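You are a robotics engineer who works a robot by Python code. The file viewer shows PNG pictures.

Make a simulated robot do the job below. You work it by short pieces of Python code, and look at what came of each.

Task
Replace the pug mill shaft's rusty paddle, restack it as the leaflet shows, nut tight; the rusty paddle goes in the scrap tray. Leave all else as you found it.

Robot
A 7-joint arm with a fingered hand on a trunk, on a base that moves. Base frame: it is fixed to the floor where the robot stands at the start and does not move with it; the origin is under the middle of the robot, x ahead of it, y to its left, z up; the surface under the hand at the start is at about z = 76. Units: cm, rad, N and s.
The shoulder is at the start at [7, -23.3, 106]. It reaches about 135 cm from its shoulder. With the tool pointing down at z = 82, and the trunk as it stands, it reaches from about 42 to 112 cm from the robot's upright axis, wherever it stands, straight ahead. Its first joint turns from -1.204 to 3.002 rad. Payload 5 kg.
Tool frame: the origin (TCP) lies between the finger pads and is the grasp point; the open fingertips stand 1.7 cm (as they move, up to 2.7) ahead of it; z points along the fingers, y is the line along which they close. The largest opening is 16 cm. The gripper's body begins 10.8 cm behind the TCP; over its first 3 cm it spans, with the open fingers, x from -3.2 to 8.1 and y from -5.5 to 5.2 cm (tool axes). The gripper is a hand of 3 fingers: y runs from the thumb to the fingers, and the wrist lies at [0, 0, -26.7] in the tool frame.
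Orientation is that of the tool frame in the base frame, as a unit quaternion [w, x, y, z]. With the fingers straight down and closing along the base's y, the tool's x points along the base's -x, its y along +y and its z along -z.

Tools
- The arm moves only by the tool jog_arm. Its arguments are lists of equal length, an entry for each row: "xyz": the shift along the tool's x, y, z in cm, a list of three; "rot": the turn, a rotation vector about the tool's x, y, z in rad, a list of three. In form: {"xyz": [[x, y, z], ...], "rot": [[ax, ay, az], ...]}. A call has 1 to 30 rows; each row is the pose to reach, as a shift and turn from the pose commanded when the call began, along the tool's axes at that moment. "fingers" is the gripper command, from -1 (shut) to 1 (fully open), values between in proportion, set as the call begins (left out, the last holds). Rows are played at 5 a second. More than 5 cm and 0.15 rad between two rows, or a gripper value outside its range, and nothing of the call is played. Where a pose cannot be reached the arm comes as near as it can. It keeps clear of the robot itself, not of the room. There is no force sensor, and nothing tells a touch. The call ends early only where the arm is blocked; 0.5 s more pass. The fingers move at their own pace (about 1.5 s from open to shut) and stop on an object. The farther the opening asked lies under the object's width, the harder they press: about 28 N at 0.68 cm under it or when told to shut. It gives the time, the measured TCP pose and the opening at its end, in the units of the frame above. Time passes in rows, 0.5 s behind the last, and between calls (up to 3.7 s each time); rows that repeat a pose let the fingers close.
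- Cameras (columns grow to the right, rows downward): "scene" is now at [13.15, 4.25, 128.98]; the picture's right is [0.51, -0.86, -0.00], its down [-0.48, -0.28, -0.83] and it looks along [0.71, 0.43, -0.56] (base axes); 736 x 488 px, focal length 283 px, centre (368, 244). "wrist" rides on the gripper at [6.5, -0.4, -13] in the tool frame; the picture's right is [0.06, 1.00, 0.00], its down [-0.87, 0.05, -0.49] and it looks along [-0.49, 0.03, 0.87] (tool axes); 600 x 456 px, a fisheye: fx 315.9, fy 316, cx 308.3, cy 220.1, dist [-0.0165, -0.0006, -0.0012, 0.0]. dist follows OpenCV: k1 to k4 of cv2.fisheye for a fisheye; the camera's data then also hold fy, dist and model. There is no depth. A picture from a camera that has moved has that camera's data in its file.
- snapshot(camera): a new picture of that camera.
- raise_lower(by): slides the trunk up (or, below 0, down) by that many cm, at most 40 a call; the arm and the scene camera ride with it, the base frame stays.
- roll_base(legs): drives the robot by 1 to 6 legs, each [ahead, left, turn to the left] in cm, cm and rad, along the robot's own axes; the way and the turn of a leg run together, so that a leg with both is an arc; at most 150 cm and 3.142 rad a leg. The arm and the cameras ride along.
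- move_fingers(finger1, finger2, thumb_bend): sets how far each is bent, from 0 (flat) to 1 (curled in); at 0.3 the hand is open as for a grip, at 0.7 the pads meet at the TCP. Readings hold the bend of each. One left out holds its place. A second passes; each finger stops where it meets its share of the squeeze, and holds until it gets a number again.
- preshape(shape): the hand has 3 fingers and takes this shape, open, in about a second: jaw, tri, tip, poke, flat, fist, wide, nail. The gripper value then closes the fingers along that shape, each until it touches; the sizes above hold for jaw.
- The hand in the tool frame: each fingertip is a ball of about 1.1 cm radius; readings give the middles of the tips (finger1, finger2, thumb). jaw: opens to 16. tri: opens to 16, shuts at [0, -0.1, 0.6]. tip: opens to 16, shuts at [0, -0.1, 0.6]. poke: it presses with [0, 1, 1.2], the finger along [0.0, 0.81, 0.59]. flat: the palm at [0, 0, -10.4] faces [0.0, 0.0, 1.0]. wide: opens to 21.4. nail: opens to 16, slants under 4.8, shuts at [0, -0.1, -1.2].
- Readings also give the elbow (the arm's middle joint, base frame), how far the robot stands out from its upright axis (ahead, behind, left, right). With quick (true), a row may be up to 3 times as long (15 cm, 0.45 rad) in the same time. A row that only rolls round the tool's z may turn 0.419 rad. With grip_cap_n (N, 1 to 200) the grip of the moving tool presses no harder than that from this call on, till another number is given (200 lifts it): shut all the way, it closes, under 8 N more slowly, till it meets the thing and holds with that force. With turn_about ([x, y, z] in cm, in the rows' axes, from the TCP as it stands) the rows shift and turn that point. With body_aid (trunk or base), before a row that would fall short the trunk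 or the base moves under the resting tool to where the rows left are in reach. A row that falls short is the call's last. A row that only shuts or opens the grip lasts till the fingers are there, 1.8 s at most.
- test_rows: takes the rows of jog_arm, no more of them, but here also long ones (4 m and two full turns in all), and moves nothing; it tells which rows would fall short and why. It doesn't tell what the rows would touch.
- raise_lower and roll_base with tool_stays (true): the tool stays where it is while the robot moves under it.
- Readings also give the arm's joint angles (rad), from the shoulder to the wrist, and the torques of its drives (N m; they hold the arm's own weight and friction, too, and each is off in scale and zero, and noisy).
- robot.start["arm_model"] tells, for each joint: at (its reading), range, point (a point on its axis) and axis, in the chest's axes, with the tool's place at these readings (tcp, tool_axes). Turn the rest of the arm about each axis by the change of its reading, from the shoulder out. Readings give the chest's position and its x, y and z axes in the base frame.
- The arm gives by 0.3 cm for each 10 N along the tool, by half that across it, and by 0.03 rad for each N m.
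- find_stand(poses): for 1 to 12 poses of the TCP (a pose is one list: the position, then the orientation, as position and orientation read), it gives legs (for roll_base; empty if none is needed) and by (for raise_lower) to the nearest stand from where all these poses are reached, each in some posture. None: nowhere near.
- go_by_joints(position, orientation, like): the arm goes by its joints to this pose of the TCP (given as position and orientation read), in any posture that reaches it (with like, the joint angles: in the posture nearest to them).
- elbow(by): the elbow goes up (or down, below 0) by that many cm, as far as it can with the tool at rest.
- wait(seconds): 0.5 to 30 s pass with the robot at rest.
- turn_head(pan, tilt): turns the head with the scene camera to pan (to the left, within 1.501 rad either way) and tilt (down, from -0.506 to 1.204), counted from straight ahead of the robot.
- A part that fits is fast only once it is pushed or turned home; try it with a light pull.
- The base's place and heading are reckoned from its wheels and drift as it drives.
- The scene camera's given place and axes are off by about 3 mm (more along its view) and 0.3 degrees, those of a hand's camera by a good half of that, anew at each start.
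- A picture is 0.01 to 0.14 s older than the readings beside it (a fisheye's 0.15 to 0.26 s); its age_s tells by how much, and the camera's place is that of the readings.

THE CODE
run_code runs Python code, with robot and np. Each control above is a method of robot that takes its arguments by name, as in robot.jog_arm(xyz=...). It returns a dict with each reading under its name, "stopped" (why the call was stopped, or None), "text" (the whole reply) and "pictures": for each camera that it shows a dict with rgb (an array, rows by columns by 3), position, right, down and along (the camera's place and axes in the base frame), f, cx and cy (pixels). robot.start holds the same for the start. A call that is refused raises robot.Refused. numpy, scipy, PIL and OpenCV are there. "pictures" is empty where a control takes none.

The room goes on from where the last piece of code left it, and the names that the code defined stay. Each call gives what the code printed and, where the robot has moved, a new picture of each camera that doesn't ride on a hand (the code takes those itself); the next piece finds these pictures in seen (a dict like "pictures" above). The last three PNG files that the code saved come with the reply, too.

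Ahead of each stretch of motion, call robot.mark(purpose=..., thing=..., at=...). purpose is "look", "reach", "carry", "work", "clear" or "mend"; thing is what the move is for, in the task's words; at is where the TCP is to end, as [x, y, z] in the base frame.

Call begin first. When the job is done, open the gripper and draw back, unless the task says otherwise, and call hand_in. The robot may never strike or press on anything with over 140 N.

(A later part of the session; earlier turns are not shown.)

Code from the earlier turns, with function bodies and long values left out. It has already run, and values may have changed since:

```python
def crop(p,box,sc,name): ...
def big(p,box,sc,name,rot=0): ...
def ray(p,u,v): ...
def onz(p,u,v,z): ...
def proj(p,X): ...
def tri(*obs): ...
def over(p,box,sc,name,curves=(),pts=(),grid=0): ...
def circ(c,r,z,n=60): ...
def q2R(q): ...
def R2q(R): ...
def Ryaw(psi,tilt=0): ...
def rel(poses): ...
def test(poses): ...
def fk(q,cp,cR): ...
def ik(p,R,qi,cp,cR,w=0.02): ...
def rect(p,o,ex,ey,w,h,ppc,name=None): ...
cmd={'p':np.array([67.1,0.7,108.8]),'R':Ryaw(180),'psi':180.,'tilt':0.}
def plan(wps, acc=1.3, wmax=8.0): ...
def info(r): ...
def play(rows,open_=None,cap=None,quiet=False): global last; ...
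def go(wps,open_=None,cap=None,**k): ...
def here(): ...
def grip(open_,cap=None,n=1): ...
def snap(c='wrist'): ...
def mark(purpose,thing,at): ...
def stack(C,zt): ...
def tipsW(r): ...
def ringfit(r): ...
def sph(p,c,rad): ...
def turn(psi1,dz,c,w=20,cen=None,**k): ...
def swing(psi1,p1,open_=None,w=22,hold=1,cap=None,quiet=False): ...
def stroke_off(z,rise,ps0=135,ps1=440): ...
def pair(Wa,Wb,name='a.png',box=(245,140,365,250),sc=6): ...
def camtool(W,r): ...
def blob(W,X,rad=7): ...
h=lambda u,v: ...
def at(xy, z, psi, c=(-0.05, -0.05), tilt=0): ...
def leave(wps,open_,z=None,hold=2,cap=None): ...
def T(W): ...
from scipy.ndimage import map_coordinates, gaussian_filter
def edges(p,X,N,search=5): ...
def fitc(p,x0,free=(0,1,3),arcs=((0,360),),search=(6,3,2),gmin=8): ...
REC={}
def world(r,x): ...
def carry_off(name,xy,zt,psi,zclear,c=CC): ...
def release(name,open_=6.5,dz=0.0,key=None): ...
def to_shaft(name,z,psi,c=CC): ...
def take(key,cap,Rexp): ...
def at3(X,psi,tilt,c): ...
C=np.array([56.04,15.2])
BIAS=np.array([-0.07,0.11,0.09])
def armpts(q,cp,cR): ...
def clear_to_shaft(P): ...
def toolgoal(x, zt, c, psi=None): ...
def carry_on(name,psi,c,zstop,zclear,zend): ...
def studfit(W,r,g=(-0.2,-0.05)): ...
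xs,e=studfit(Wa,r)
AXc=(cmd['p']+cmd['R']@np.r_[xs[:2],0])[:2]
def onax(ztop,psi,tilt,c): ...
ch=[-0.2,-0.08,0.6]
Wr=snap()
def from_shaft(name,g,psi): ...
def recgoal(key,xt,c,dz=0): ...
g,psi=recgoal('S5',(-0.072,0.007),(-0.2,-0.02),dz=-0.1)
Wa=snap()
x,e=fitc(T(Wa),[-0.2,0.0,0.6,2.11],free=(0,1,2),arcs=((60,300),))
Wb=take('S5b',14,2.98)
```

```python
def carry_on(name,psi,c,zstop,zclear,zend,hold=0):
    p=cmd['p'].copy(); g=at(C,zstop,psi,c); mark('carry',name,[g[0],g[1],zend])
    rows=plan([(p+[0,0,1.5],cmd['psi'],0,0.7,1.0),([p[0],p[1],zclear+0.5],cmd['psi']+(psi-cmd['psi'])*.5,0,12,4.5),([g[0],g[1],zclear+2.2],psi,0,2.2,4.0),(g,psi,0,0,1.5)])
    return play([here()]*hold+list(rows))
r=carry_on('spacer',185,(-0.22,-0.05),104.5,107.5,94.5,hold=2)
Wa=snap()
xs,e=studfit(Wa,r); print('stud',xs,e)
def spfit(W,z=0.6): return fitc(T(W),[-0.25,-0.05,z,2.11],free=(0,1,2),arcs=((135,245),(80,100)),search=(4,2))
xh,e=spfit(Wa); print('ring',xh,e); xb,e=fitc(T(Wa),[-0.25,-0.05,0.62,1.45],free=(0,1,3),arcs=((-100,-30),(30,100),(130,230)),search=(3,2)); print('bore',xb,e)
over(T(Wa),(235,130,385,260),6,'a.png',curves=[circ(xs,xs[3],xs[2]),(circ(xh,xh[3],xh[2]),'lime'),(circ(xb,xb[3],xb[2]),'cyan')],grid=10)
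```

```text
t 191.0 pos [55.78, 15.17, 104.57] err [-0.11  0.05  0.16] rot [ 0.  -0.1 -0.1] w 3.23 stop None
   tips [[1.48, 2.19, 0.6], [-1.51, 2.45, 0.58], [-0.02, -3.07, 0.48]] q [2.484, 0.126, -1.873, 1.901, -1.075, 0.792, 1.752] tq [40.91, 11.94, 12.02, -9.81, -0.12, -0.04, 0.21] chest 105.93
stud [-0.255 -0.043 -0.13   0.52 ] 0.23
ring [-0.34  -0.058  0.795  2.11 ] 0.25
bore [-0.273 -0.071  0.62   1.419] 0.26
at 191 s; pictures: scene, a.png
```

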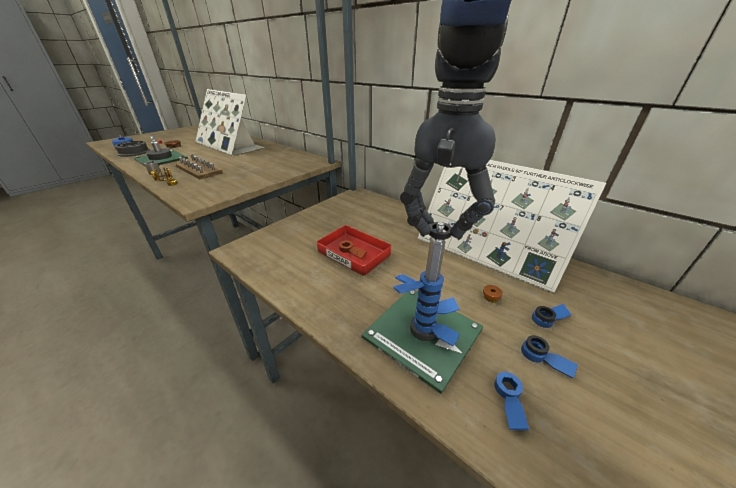

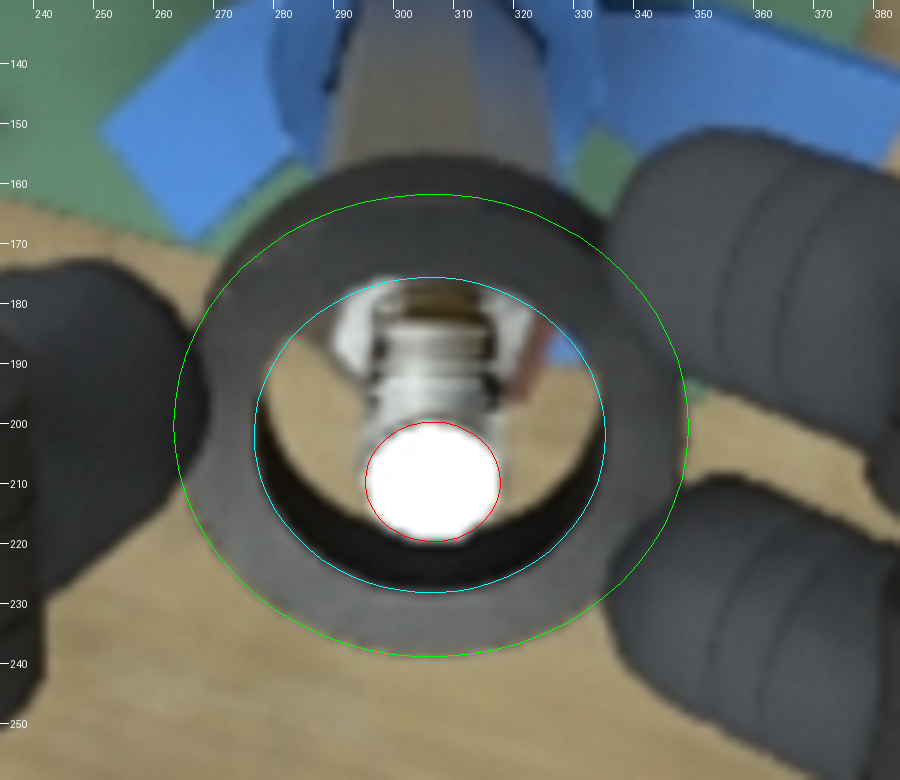

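```python
def slide(name,shift,zend,psi=None,tilt=0):
    psi=cmd['psi'] if psi is None else psi
    p=cmd['p']+cmd['R']@np.r_[shift,0]; mark('work',name,[p[0],p[1],zend]); P=lambda z:np.r_[p[:2],z]
    wps=[(P(cmd['p'][2]-0.5),psi,tilt,0.2,0.6),(P(max(101.3,zend+0.5)),psi,tilt,0.2,0.8)]
    if zend<99.5: wps+=[(P(zend+1),psi,tilt,0.4,1.6)]
    return go(wps+[(P(zend),psi,tilt,0,0.6)])
r=slide('spacer',[0.03,0.02],94.32)
Wa=snap()
assert r['position'][2]-cmd['p'][2]<0.5
Wr=release('spacer',key='S5on'); pair(Wa,Wr,box=(215,110,395,290),sc=4)
over(snap('scene'),(375,215,485,345),8,'c.png',grid=5)
```

```text
t 193.5 pos [55.81, 15.21, 94.58] err [-0.04  0.07  0.26] rot [ 0.  -0.1 -0.1] w 3.23 stop None
   tips [[1.48, 2.19, 0.6], [-1.51, 2.45, 0.58], [-0.02, -3.07, 0.48]] q [2.363, 0.105, -1.908, 1.984, -1.016, 0.62, 1.834] tq [43.25, 10.8, 11.71, -7.89, -0.4, -0.1, -0.01] chest 106.07
t 194.8 pos [55.77, 15.27, 94.42] err [-0.08  0.13  0.1 ] rot [ 0.  -0.1 -0.1] w 6.41 stop None
   tips [[1.46, 4.32, 0.77], [-1.52, 4.31, 0.61], [-0.01, -4.45, 0.55]] q [2.361, 0.106, -1.906, 1.986, -1.016, 0.618, 1.836] tq [44.05, 11.18, 12.64, -9.43, -0.16, -0.29, 0.13] chest 106.06
at 195 s; pictures: scene, a.png, c.png
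```

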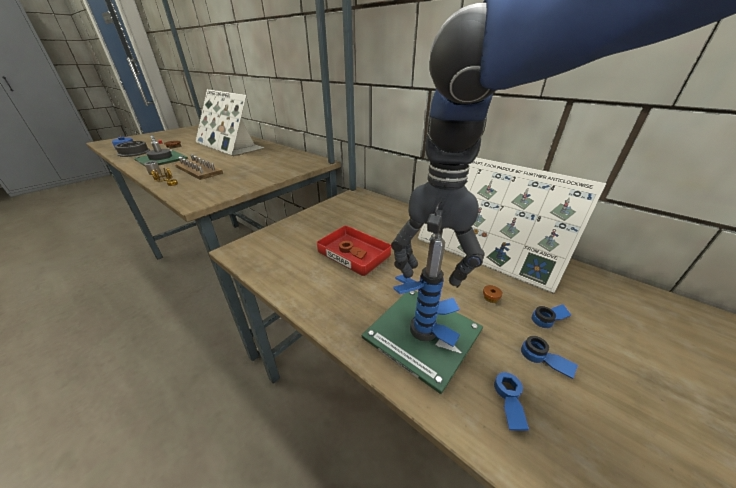

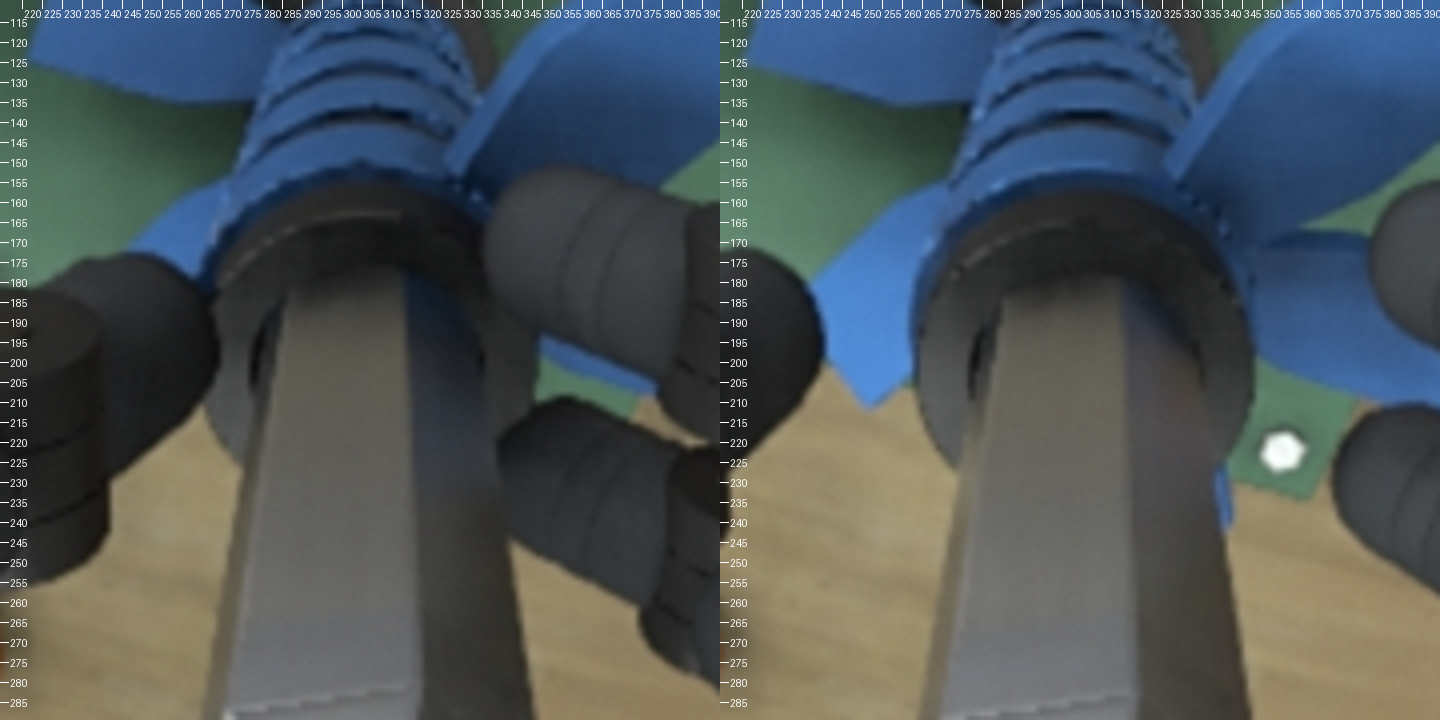

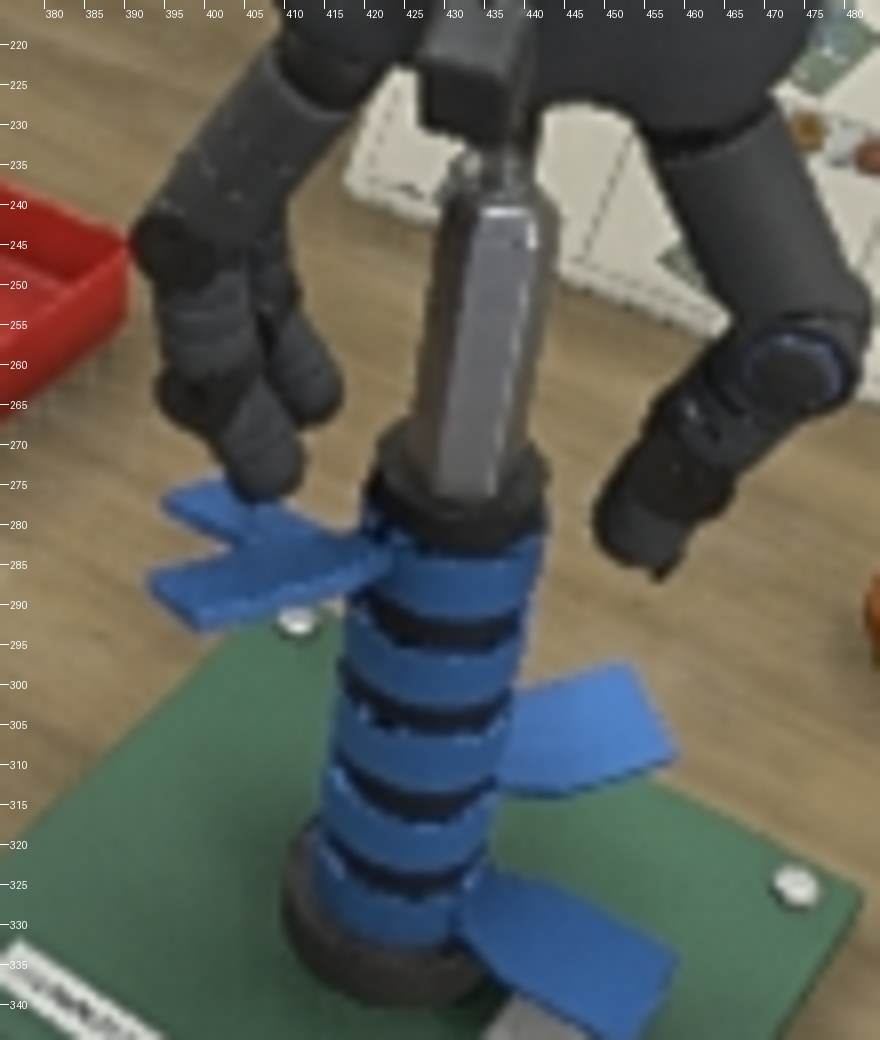

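```python
def hubfit(W,z=0.3): return fitc(T(W),[-0.2,-0.05,z,2.278],free=(0,1,2),arcs=((135,245),(295,335),(25,55),(80,100)))
def bladeang(W,xh):
    # heading of the blade in the tool frame from its two long edges (deg, + = anticlockwise from above), and its apparent width
    im=rect(T(W),[xh[0]+6.2,xh[1],xh[2]+0.7],[0,1,0],[-1,0,0],6,2.4,40).astype(float)
    b=(im[...,2]-im[...,0]).mean(0); b=gaussian_filter(b,1.5); d=np.diff(b); n=len(d)
    l=(np.argmax(d[20:n//2-20])+21)/40-3; r_=(np.argmin(d[n//2+20:-20])+n//2+21)/40-3
    return round(-np.degrees((l+r_)/2/6.2),1),round(r_-l,2)
for k in ('P8grip','P7grip','P6grip','Ngrip'):
    W=REC[k]['W']; xh,e=hubfit(W,0.2 if k!='Ngrip' else .7); print(k,xh,e,bladeang(W,xh))
g,psi=recgoal('P6',(-0.265,0.067),(-0.2,-0.02),dz=0.03)
r=from_shaft('paddle',g,psi)
Wa=snap(); x,e=hubfit(Wa); print(x,e,bladeang(Wa,x))
assert abs(x[0]+0.2)<0.35 and abs(x[1])<0.4
Wb=take('P6b',22,3.15)
r=carry_on('paddle',200,(-0.22,-0.03),104.4,107.7,95.8,hold=1)
Wc=snap(); xs,e=studfit(Wc,r); xh,e2_=hubfit(Wc); print('stud',xs,e,'hub',xh,e2_,bladeang(Wc,xh))
pair(Wb,Wc,box=(215,10,395,260),sc=4)
```

```text
P8grip [-0.035 -0.111 -0.309  2.278] 0.24 (np.float64(0.5), np.float64(2.85))
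P7grip [-0.178 -0.065  0.08   2.278] 0.41 (np.float64(0.6), np.float64(2.88))
P6grip [-0.288  0.058  0.19   2.278] 0.32 (np.float64(1.2), np.float64(2.9))
Ngrip [-0.206 -0.125  0.772  2.278] 0.25 (np.float64(1.7), np.float64(2.92))
t 198.7 pos [52.08, -3.31, 78.02] err [0.07 0.19 0.17] rot [-0.1 -0.1 -0.2] w 6.44 stop None
   tips [[1.46, 4.32, 0.77], [-1.52, 4.31, 0.61], [-0.01, -4.45, 0.55]] q [2.224, 0.351, -2.119, 2.334, -0.955, 0.248, 1.546] tq [46.4, 0.98, 12.52, -5.48, -0.21, -0.31, 0.25] chest 105.94
[-0.033 -0.076  0.653  2.278] 0.26 (np.float64(1.6), np.float64(2.9))
t 200.5 pos [52.0, -3.31, 78.15] err [-0.01  0.19  0.3 ] rot [-0.1 -0.1 -0.2] w 3.65 stop None
   tips [[1.47, 2.78, 0.64], [-1.45, 2.8, 0.64], [0.03, -2.96, 0.57]] q [2.224, 0.349, -2.117, 2.334, -0.955, 0.246, 1.546] tq [45.88, -1.8, 12.02, -5.29, 0.14, -0.26, 0.31] chest 105.95
   ring in tool [-0.01  0.1 ] R 3.06 world [51.98 -3.21 77.53]
t 204.5 pos [55.82, 15.09, 104.32] err [-0.07  0.05  0.01] rot [-0.1 -0.2 -0.2] w 3.64 stop None
   tips [[1.47, 2.78, 0.64], [-1.45, 2.8, 0.64], [0.03, -2.96, 0.57]] q [2.489, 0.126, -1.883, 1.908, -1.058, 0.789, 1.501] tq [39.96, 12.36, 11.65, -12.2, -0.19, -0.26, 0.36] chest 105.94
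stud [-0.139 -0.048 -0.38   0.52 ] 0.24 hub [-0.011  0.073  0.2    2.278] 0.3 (np.float64(3.2), np.float64(2.85))
at 205 s; pictures: scene, a.png
```

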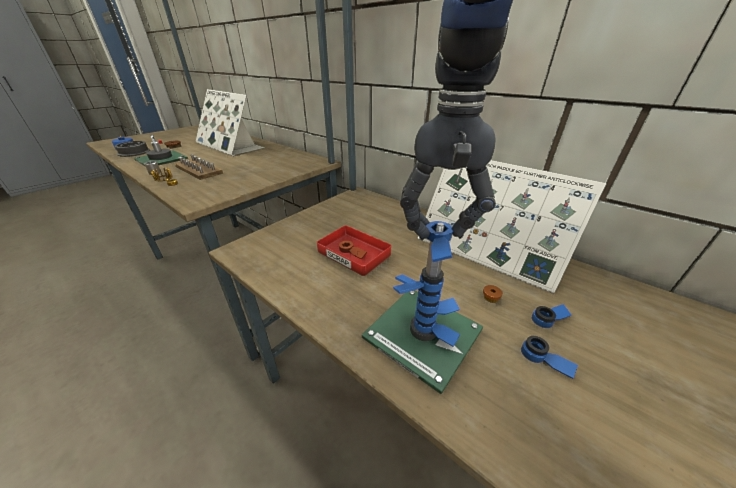

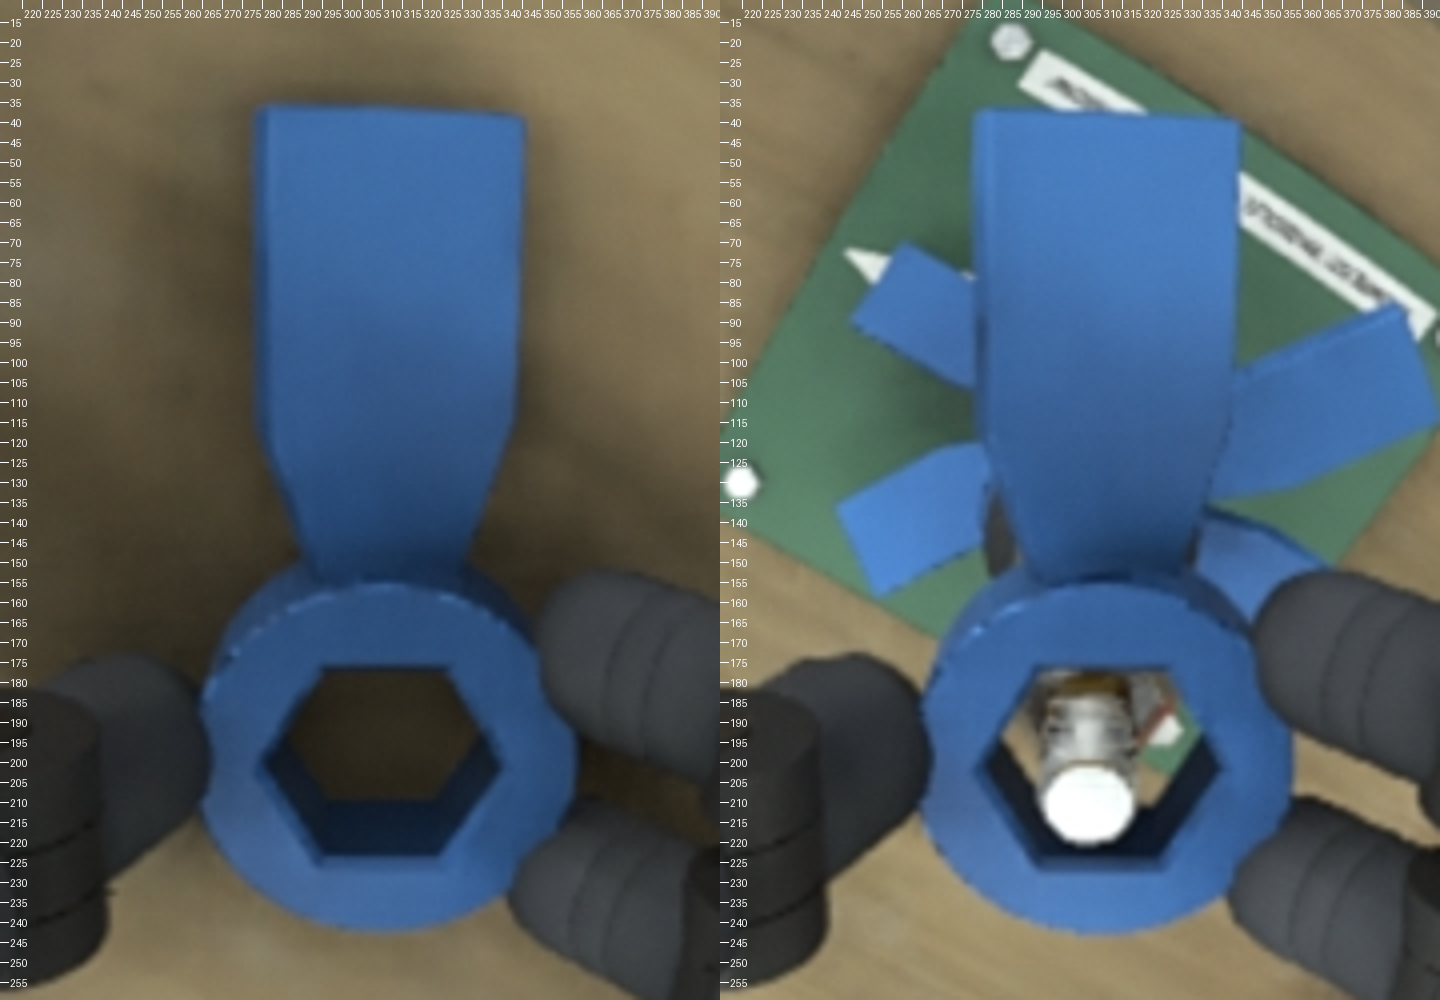

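```python
r=slide('paddle',[-0.06,-0.12],95.78,psi=197.7)
Wa=snap()
assert r['position'][2]-cmd['p'][2]<0.5
Wr=release('paddle',key='P6on'); pair(Wa,Wr,box=(215,10,395,290),sc=3.5)
over(snap('scene'),(375,215,485,345),8,'c.png',grid=5)
```

```text
t 206.6 pos [56.07, 14.9, 96.05] err [ 0.08 -0.05  0.27] rot [ 0.  -0.1  0. ] w 3.65 stop None
   tips [[1.47, 2.78, 0.64], [-1.45, 2.8, 0.64], [0.03, -2.96, 0.57]] q [2.389, 0.113, -1.909, 1.977, -1.012, 0.646, 1.602] tq [43.05, 11.67, 12.58, -7.99, -0.55, -0.21, 0.2] chest 105.93
t 207.8 pos [56.08, 15.09, 95.94] err [0.09 0.14 0.16] rot [ 0.  -0.1  0.1] w 6.42 stop None
   tips [[1.54, 4.34, 0.71], [-1.45, 4.31, 0.59], [-0.02, -4.38, 0.47]] q [2.388, 0.112, -1.909, 1.977, -1.011, 0.644, 1.602] tq [44.8, 12.18, 13.06, -7.9, -0.26, -0.2, -0.02] chest 105.93
at 208 s; pictures: scene, a.png, c.png
```

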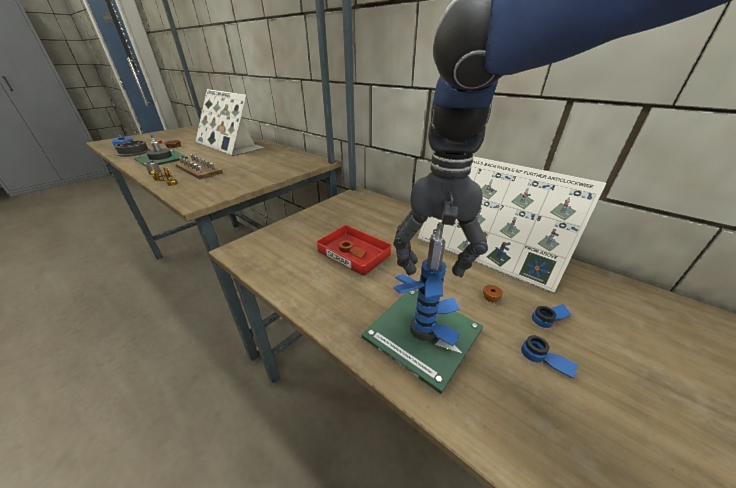

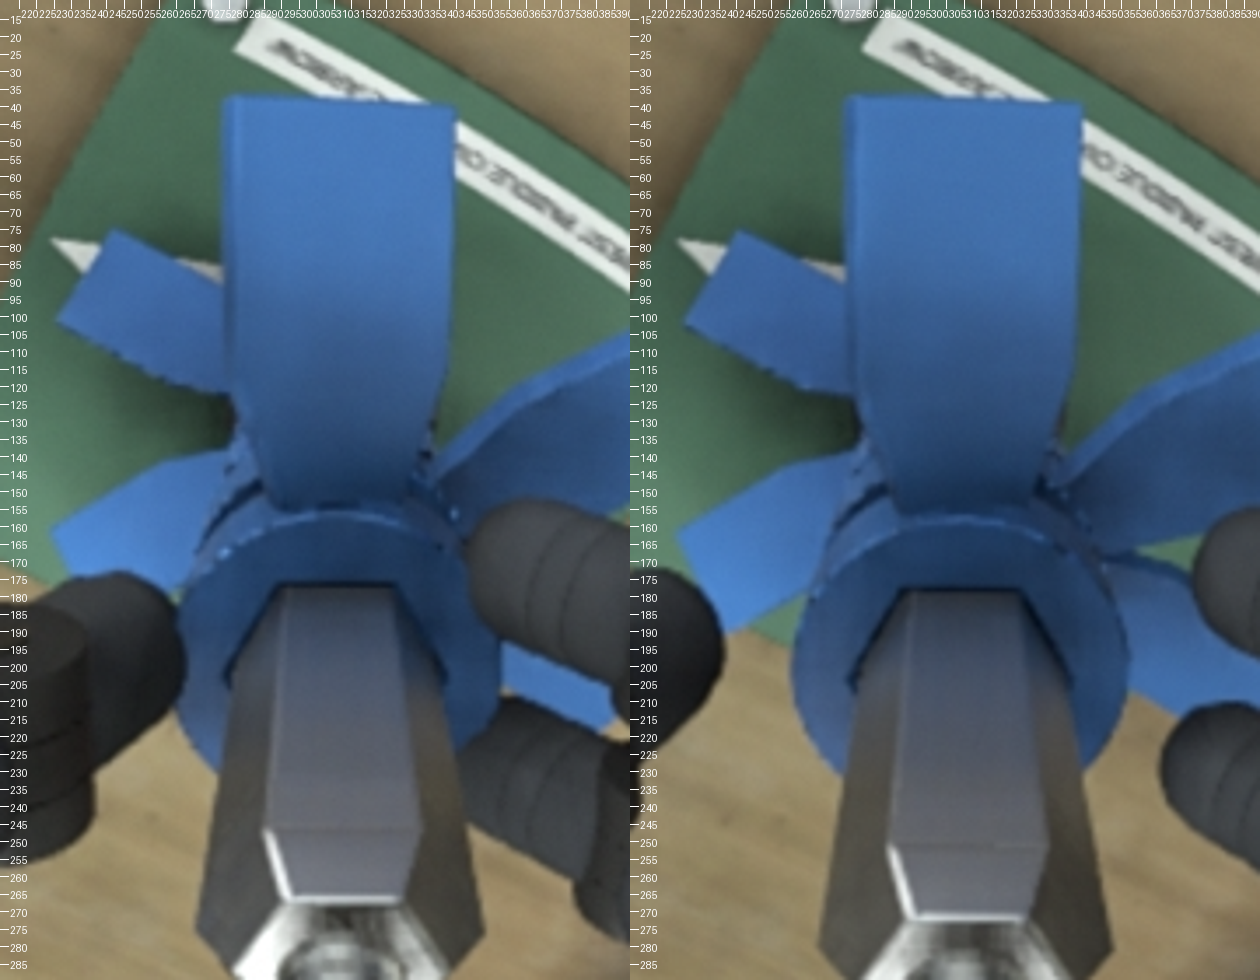

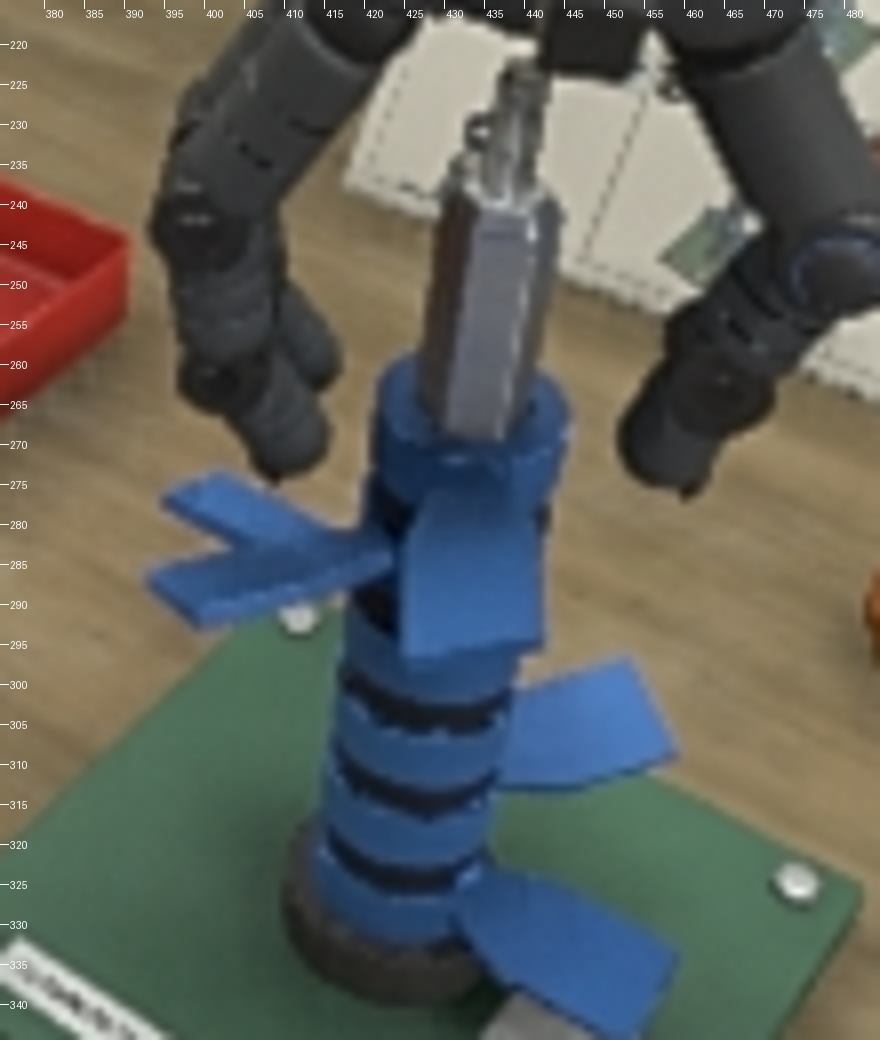

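```python
g,psi=recgoal('S6',(-0.219,-0.236),(-0.2,-0.04),dz=0.08)
r=from_shaft('spacer',g,psi)
Wa=snap(); x,e=fitc(T(Wa),[-0.2,0.0,0.55,2.11],free=(0,1,2),arcs=((60,300),)); print(x,e)
assert abs(x[0]+0.2)<0.35 and abs(x[1])<0.4 and 0.2<x[2]<0.95
Wb=take('S6b',15,2.98)
r=carry_on('spacer',215,(-0.22,-0.04),104.4,107.4,97.3,hold=2)
Wc=snap(); xs,e=studfit(Wc,r); xh,e2_=spfit(Wc); xb,e3=fitc(T(Wc),[-0.25,-0.05,0.55,1.42],free=(0,1,3),arcs=((-100,-30),(30,100),(130,230)),search=(4,2)); print('stud',xs,e,'ring',xh,e2_,'bore',xb,e3)
pair(Wb,Wc,box=(215,110,395,290),sc=4)
```

```text
t 211.8 pos [63.25, -7.17, 79.53] err [-0.08  0.05  0.17] rot [ 0.1  0.1 -0.1] w 6.48 stop None
   tips [[1.54, 4.34, 0.71], [-1.45, 4.31, 0.59], [0.06, -4.44, 0.48]] q [2.231, 0.405, -2.208, 2.121, -0.976, 0.34, 0.49] tq [49.18, -2.89, 12.93, -5.57, -0.18, -0.27, 0.31] chest 105.97
[-0.221 -0.089  0.708  2.11 ] 0.23
t 213.5 pos [63.24, -7.16, 79.51] err [-0.09  0.06  0.15] rot [ 0.1  0.1 -0.2] w 3.37 stop None
   tips [[1.51, 2.47, 0.61], [-1.49, 2.69, 0.62], [-0.02, -2.75, 0.42]] q [2.231, 0.405, -2.208, 2.121, -0.976, 0.34, 0.49] tq [47.59, -2.95, 14.07, -7.03, -0.34, -0.25, 0.4] chest 105.96
   ring in tool [-0.17  0.13] R 2.88 world [63.2  -6.95 78.96]
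t 217.8 pos [55.75, 15.11, 104.59] err [-0.16  0.11  0.28] rot [0.  0.  0.3] w 3.19 stop None
   tips [[1.51, 2.47, 0.61], [-1.49, 2.69, 0.62], [-0.06, -2.72, 0.39]] q [2.44, 0.138, -1.824, 1.899, -1.141, 0.766, 1.208] tq [41.72, 12.53, 13.44, -10.2, -0.15, -0.14, 0.28] chest 105.96
stud [-0.258  0.023 -0.11   0.52 ] 0.45 ring [-0.3    0.144  0.73   2.11 ] 0.21 bore [-0.23   0.156  0.55   1.428] 0.21
at 218 s; pictures: scene, a.png
```

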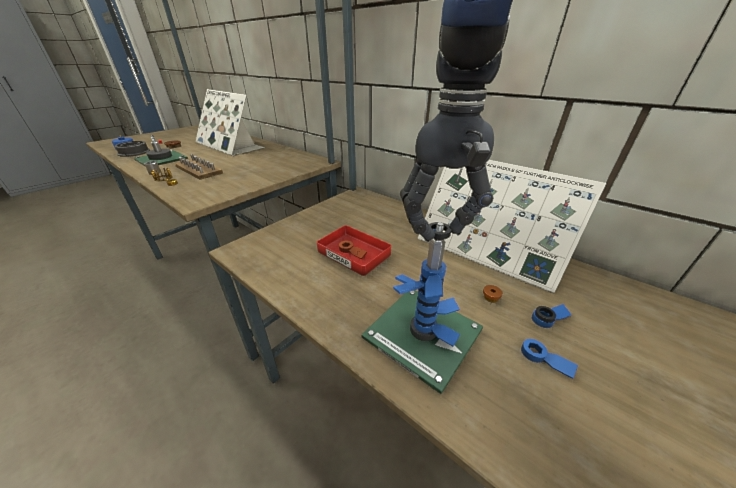

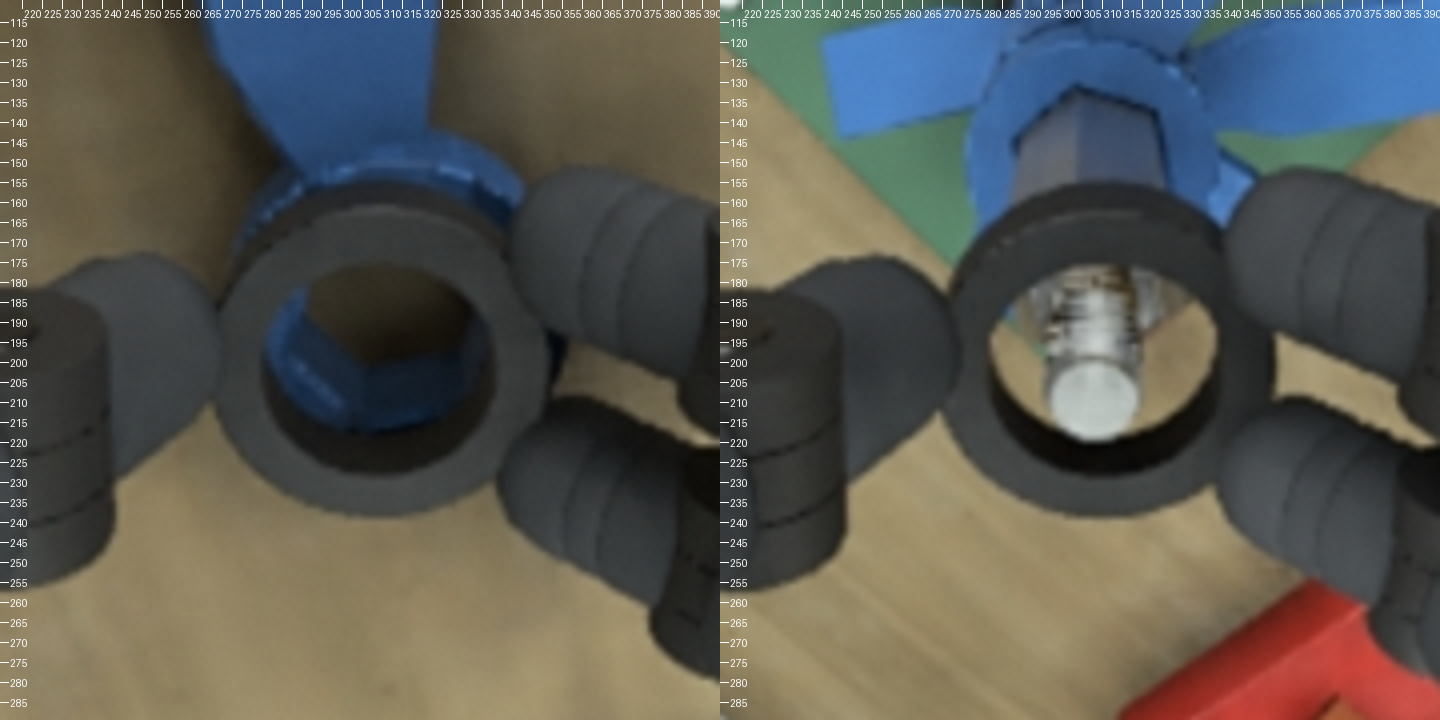

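```python
r=slide('spacer',[0.0,-0.125],97.25)
assert r['position'][2]-cmd['p'][2]<0.5
Wr=release('spacer',key='S6on'); over(snap('scene'),(375,215,485,345),7,'c.png',grid=5)
g,psi=recgoal('P7',(-0.295,-0.026),(-0.2,-0.02),dz=0.03)
r=from_shaft('paddle',g,psi)
Wa=snap(); x,e=hubfit(Wa); print(x,e,bladeang(Wa,x))
pair(Wr,Wa,box=(215,10,395,290),sc=3.5)
```

```text
t 219.8 pos [55.95, 15.02, 97.43] err [-0.03  0.13  0.18] rot [ 0.1 -0.1  0.3] w 3.19 stop None
   tips [[1.51, 2.47, 0.61], [-1.49, 2.69, 0.62], [-0.06, -2.72, 0.39]] q [2.356, 0.131, -1.845, 1.963, -1.1, 0.649, 1.267] tq [43.85, 9.81, 11.67, -9.67, -0.27, -0.31, 0.24] chest 105.93
t 221.1 pos [56.0, 15.02, 97.41] err [0.02 0.13 0.16] rot [ 0.1 -0.1  0.3] w 6.48 stop None
   tips [[1.41, 4.3, 0.58], [-1.45, 4.35, 0.63], [-0.01, -4.4, 0.49]] q [2.356, 0.131, -1.845, 1.962, -1.1, 0.649, 1.267] tq [44.23, 10.35, 14.04, -8.86, -0.18, -0.01, 0.15] chest 105.92
t 225.1 pos [63.17, -6.96, 77.86] err [0.09 0.13 0.03] rot [ 0.1 -0.1 -0.1] w 6.49 stop None
   tips [[1.41, 4.3, 0.58], [-1.45, 4.35, 0.63], [-0.01, -4.4, 0.49]] q [2.224, 0.391, -2.236, 2.128, -0.942, 0.314, 0.241] tq [50.88, -2.48, 15.63, -5.65, -0.12, -0.07, 0.45] chest 106.0
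[-0.251 -0.028  0.683  2.278] 0.22 (np.float64(0.9), np.float64(2.9))
at 225 s; pictures: scene, c.png, a.png
```

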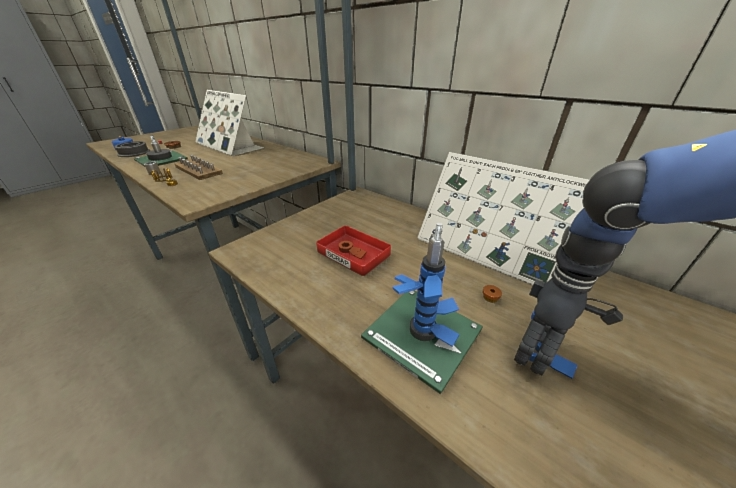

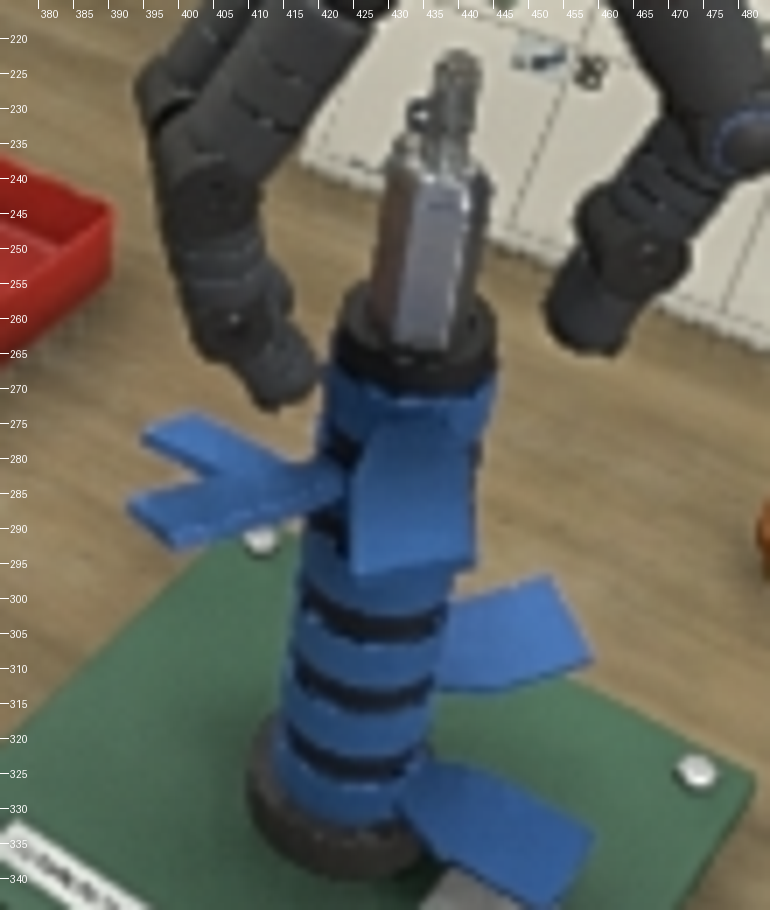

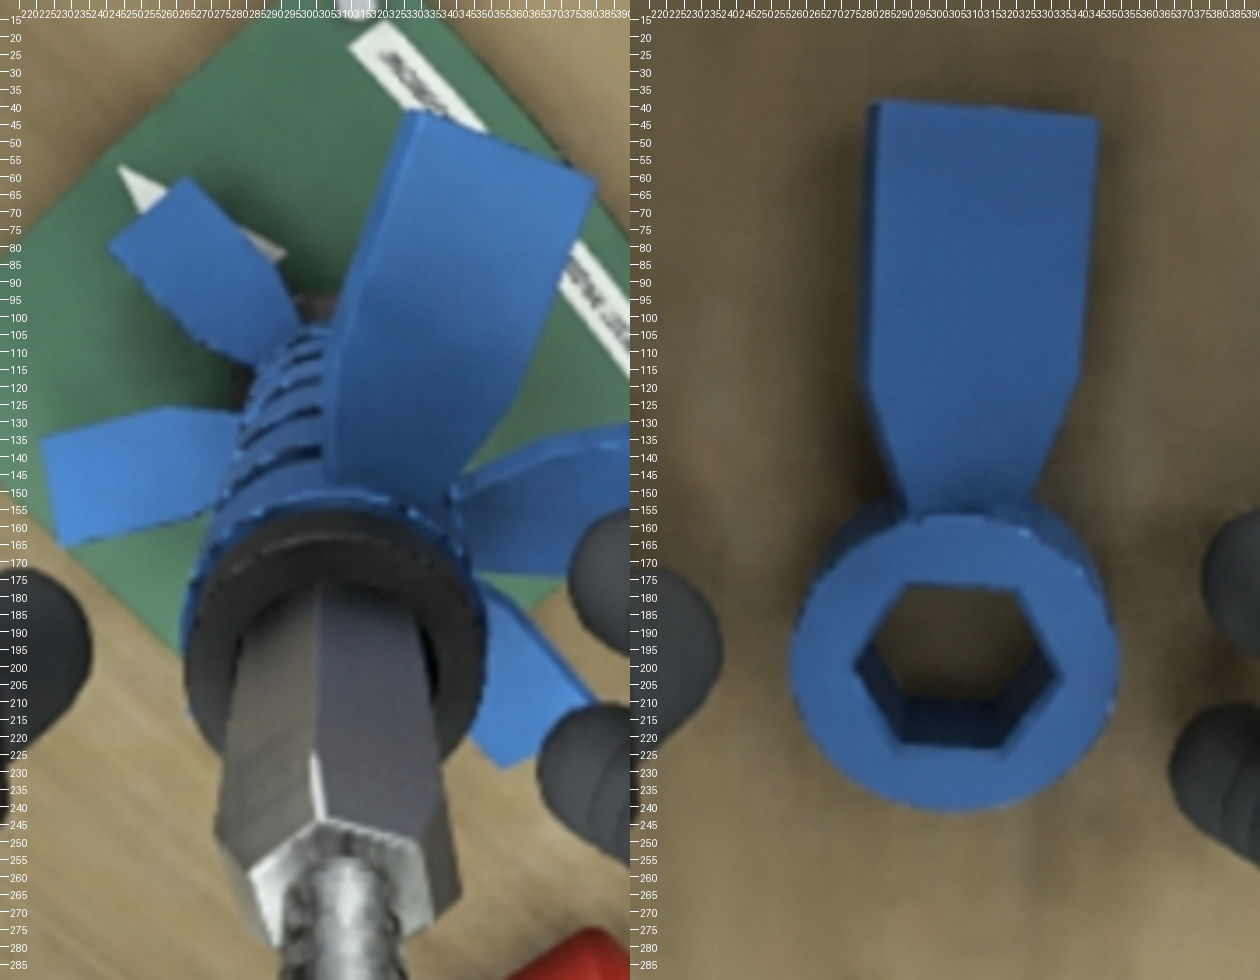

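```python
for i in range(4):
    Wa=snap(); x,e=hubfit(Wa); print(x,e,Wa['age_s'])
assert abs(x[0]+0.2)<0.35 and abs(x[1])<0.4
Wb=take('P7b',22,3.15)
r=carry_on('paddle',260,(-0.2,0.03),104.4,107.7,98.8,hold=1)
for i in range(4):
    Wc=snap(); xs,e=studfit(Wc,r); xh,e2_=hubfit(Wc); print('stud',xs,e,'hub',xh,e2_,bladeang(Wc,xh))
pair(Wb,Wc,box=(215,10,395,260),sc=4)
```

```text
[-0.257 -0.029  0.692  2.278] 0.22 0.183
[-0.255 -0.029  0.69   2.278] 0.21 0.183
[-0.246 -0.027  0.674  2.278] 0.21 0.183
[-0.252 -0.03   0.683  2.278] 0.2 0.183
t 226.6 pos [63.18, -6.96, 77.91] err [0.1  0.13 0.08] rot [ 0.2 -0.3 -0.1] w 3.7 stop None
   tips [[1.44, 2.8, 0.6], [-1.5, 3.07, 0.52], [0.0, -2.95, 0.4]] q [2.224, 0.391, -2.236, 2.128, -0.942, 0.314, 0.241] tq [47.71, -3.77, 12.11, -5.52, 0.06, 0.1, -0.05] chest 106.0
   ring in tool [-0.28  0.18] R 3.14 world [63.06 -6.65 77.4 ]
t 231.6 pos [55.89, 14.97, 104.48] err [-0.21  0.08  0.17] rot [-0.1 -0.2  0.2] w 3.58 stop None
   tips [[1.44, 2.8, 0.6], [-1.47, 2.87, 0.58], [0.0, -2.89, 0.49]] q [2.487, 0.127, -1.881, 1.904, -1.063, 0.789, 0.442] tq [42.4, 12.34, 12.18, -9.68, -0.23, -0.2, 0.29] chest 105.98
stud [-0.266  0.044 -0.22   0.52 ] 0.23 hub [-0.206  0.185  0.292  2.278] 0.25 (np.float64(2.9), np.float64(2.88))
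stud [-0.264  0.043 -0.22   0.52 ] 0.24 hub [-0.192  0.183  0.278  2.278] 0.24 (np.float64(2.9), np.float64(2.88))
stud [-0.265  0.043 -0.22   0.52 ] 0.23 hub [-0.199  0.186  0.285  2.278] 0.25 (np.float64(2.9), np.float64(2.88))
stud [-0.266  0.043 -0.22   0.52 ] 0.24 hub [-0.199  0.184  0.289  2.278] 0.23 (np.float64(2.9), np.float64(2.88))
at 232 s; pictures: scene, a.png
```

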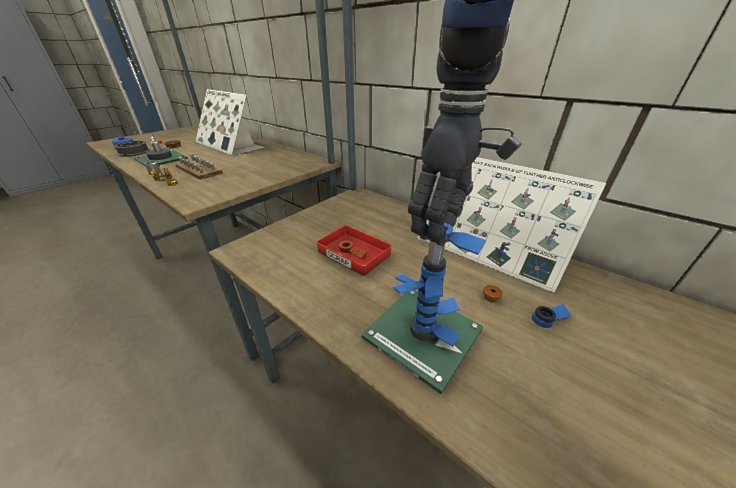

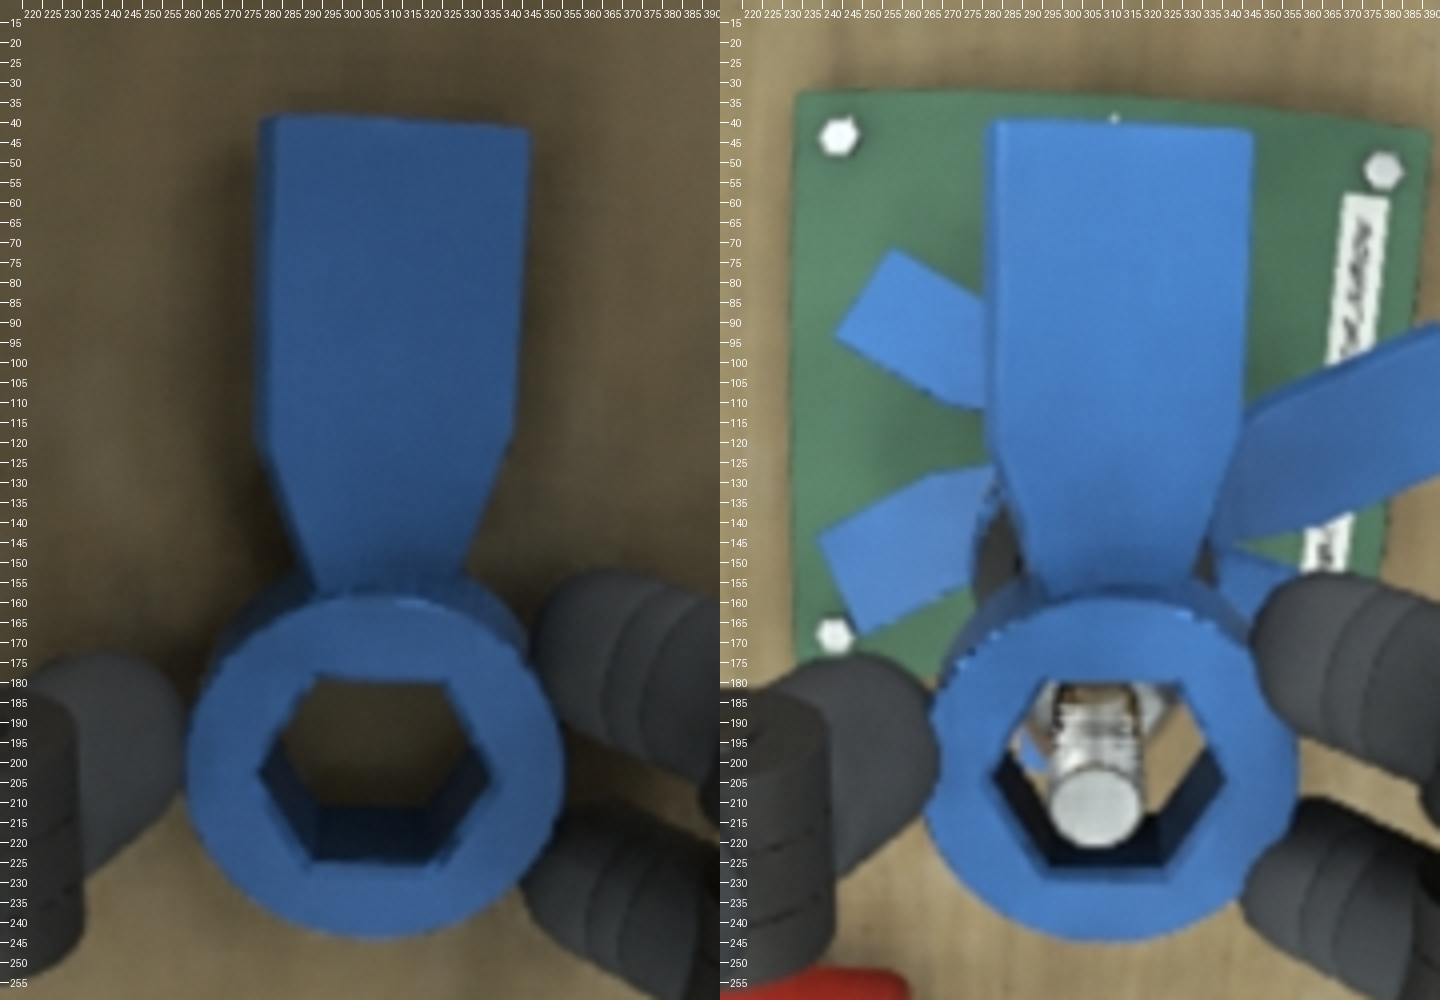

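```python
r=robot.wait(seconds=0.5); info(r)
Wc=snap(); xs,e=studfit(Wc,r); xh,e2_=hubfit(Wc); print('stud',xs,e,'hub',xh,e2_,bladeang(Wc,xh))
```

```text
t 232.1 pos [55.89, 14.97, 104.49] err [-0.21  0.08  0.18] rot [-0.1 -0.1  0.2] w 3.58 stop None
   tips [[1.44, 2.8, 0.6], [-1.47, 2.87, 0.58], [0.0, -2.89, 0.49]] q [2.487, 0.127, -1.881, 1.904, -1.063, 0.789, 0.44] tq [41.82, 12.24, 11.44, -11.89, -0.37, -0.18, 0.3] chest 105.98
stud [-0.313 -0.037 -0.21   0.52 ] 0.22 hub [-0.196  0.184  0.28   2.278] 0.25 (np.float64(2.9), np.float64(2.88))
at 232 s; pictures: scene
```

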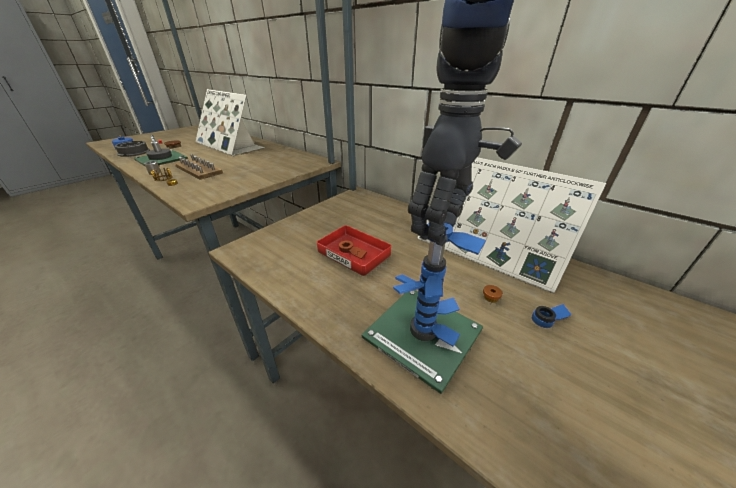

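```python
r=slide('paddle',[-0.07,-0.2],98.7,psi=258.0)
assert r['position'][2]-cmd['p'][2]<0.5
Wr=release('paddle',key='P7on')
g,psi=recgoal('S7',(-0.272,0.133),(-0.2,-0.02),dz=0.1)
r=from_shaft('spacer',g,psi)
Wa=snap(); x,e=fitc(T(Wa),[-0.2,0.0,0.7,2.11],free=(0,1,2),arcs=((60,300),)); print(x,e)
pair(Wr,Wa,box=(215,10,395,290),sc=3.5)
```

```text
t 233.9 pos [56.23, 15.09, 98.95] err [-0.08  0.17  0.25] rot [ 0.1 -0.1  0.3] w 3.57 stop None
   tips [[1.44, 2.8, 0.6], [-1.51, 3.02, 0.63], [0.0, -2.89, 0.49]] q [2.423, 0.117, -1.902, 1.95, -1.026, 0.698, 0.52] tq [41.05, 9.88, 11.89, -9.97, 0.05, -0.25, 0.24] chest 106.03
t 235.0 pos [56.16, 15.09, 98.87] err [-0.15  0.17  0.17] rot [ 0.1 -0.1  0.3] w 6.37 stop None
   tips [[1.54, 4.27, 0.6], [-1.46, 4.24, 0.57], [0.01, -4.39, 0.54]] q [2.421, 0.119, -1.901, 1.951, -1.026, 0.696, 0.522] tq [43.51, 11.17, 12.11, -10.61, -0.34, -0.04, 0.11] chest 106.0
t 239.7 pos [74.03, -8.01, 79.29] err [-0.02  0.13  0.09] rot [-0.3  0.  -0.2] w 6.41 stop None
   tips [[1.54, 4.27, 0.6], [-1.46, 4.24, 0.57], [0.01, -4.39, 0.54]] q [2.15, 0.382, -2.206, 1.868, -1.047, 0.393, -0.761] tq [55.66, -2.09, 16.72, -6.7, -0.4, -0.13, 0.08] chest 106.03
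[-0.159  0.004  0.436  2.11 ] 0.24
at 240 s; pictures: scene, a.png
```

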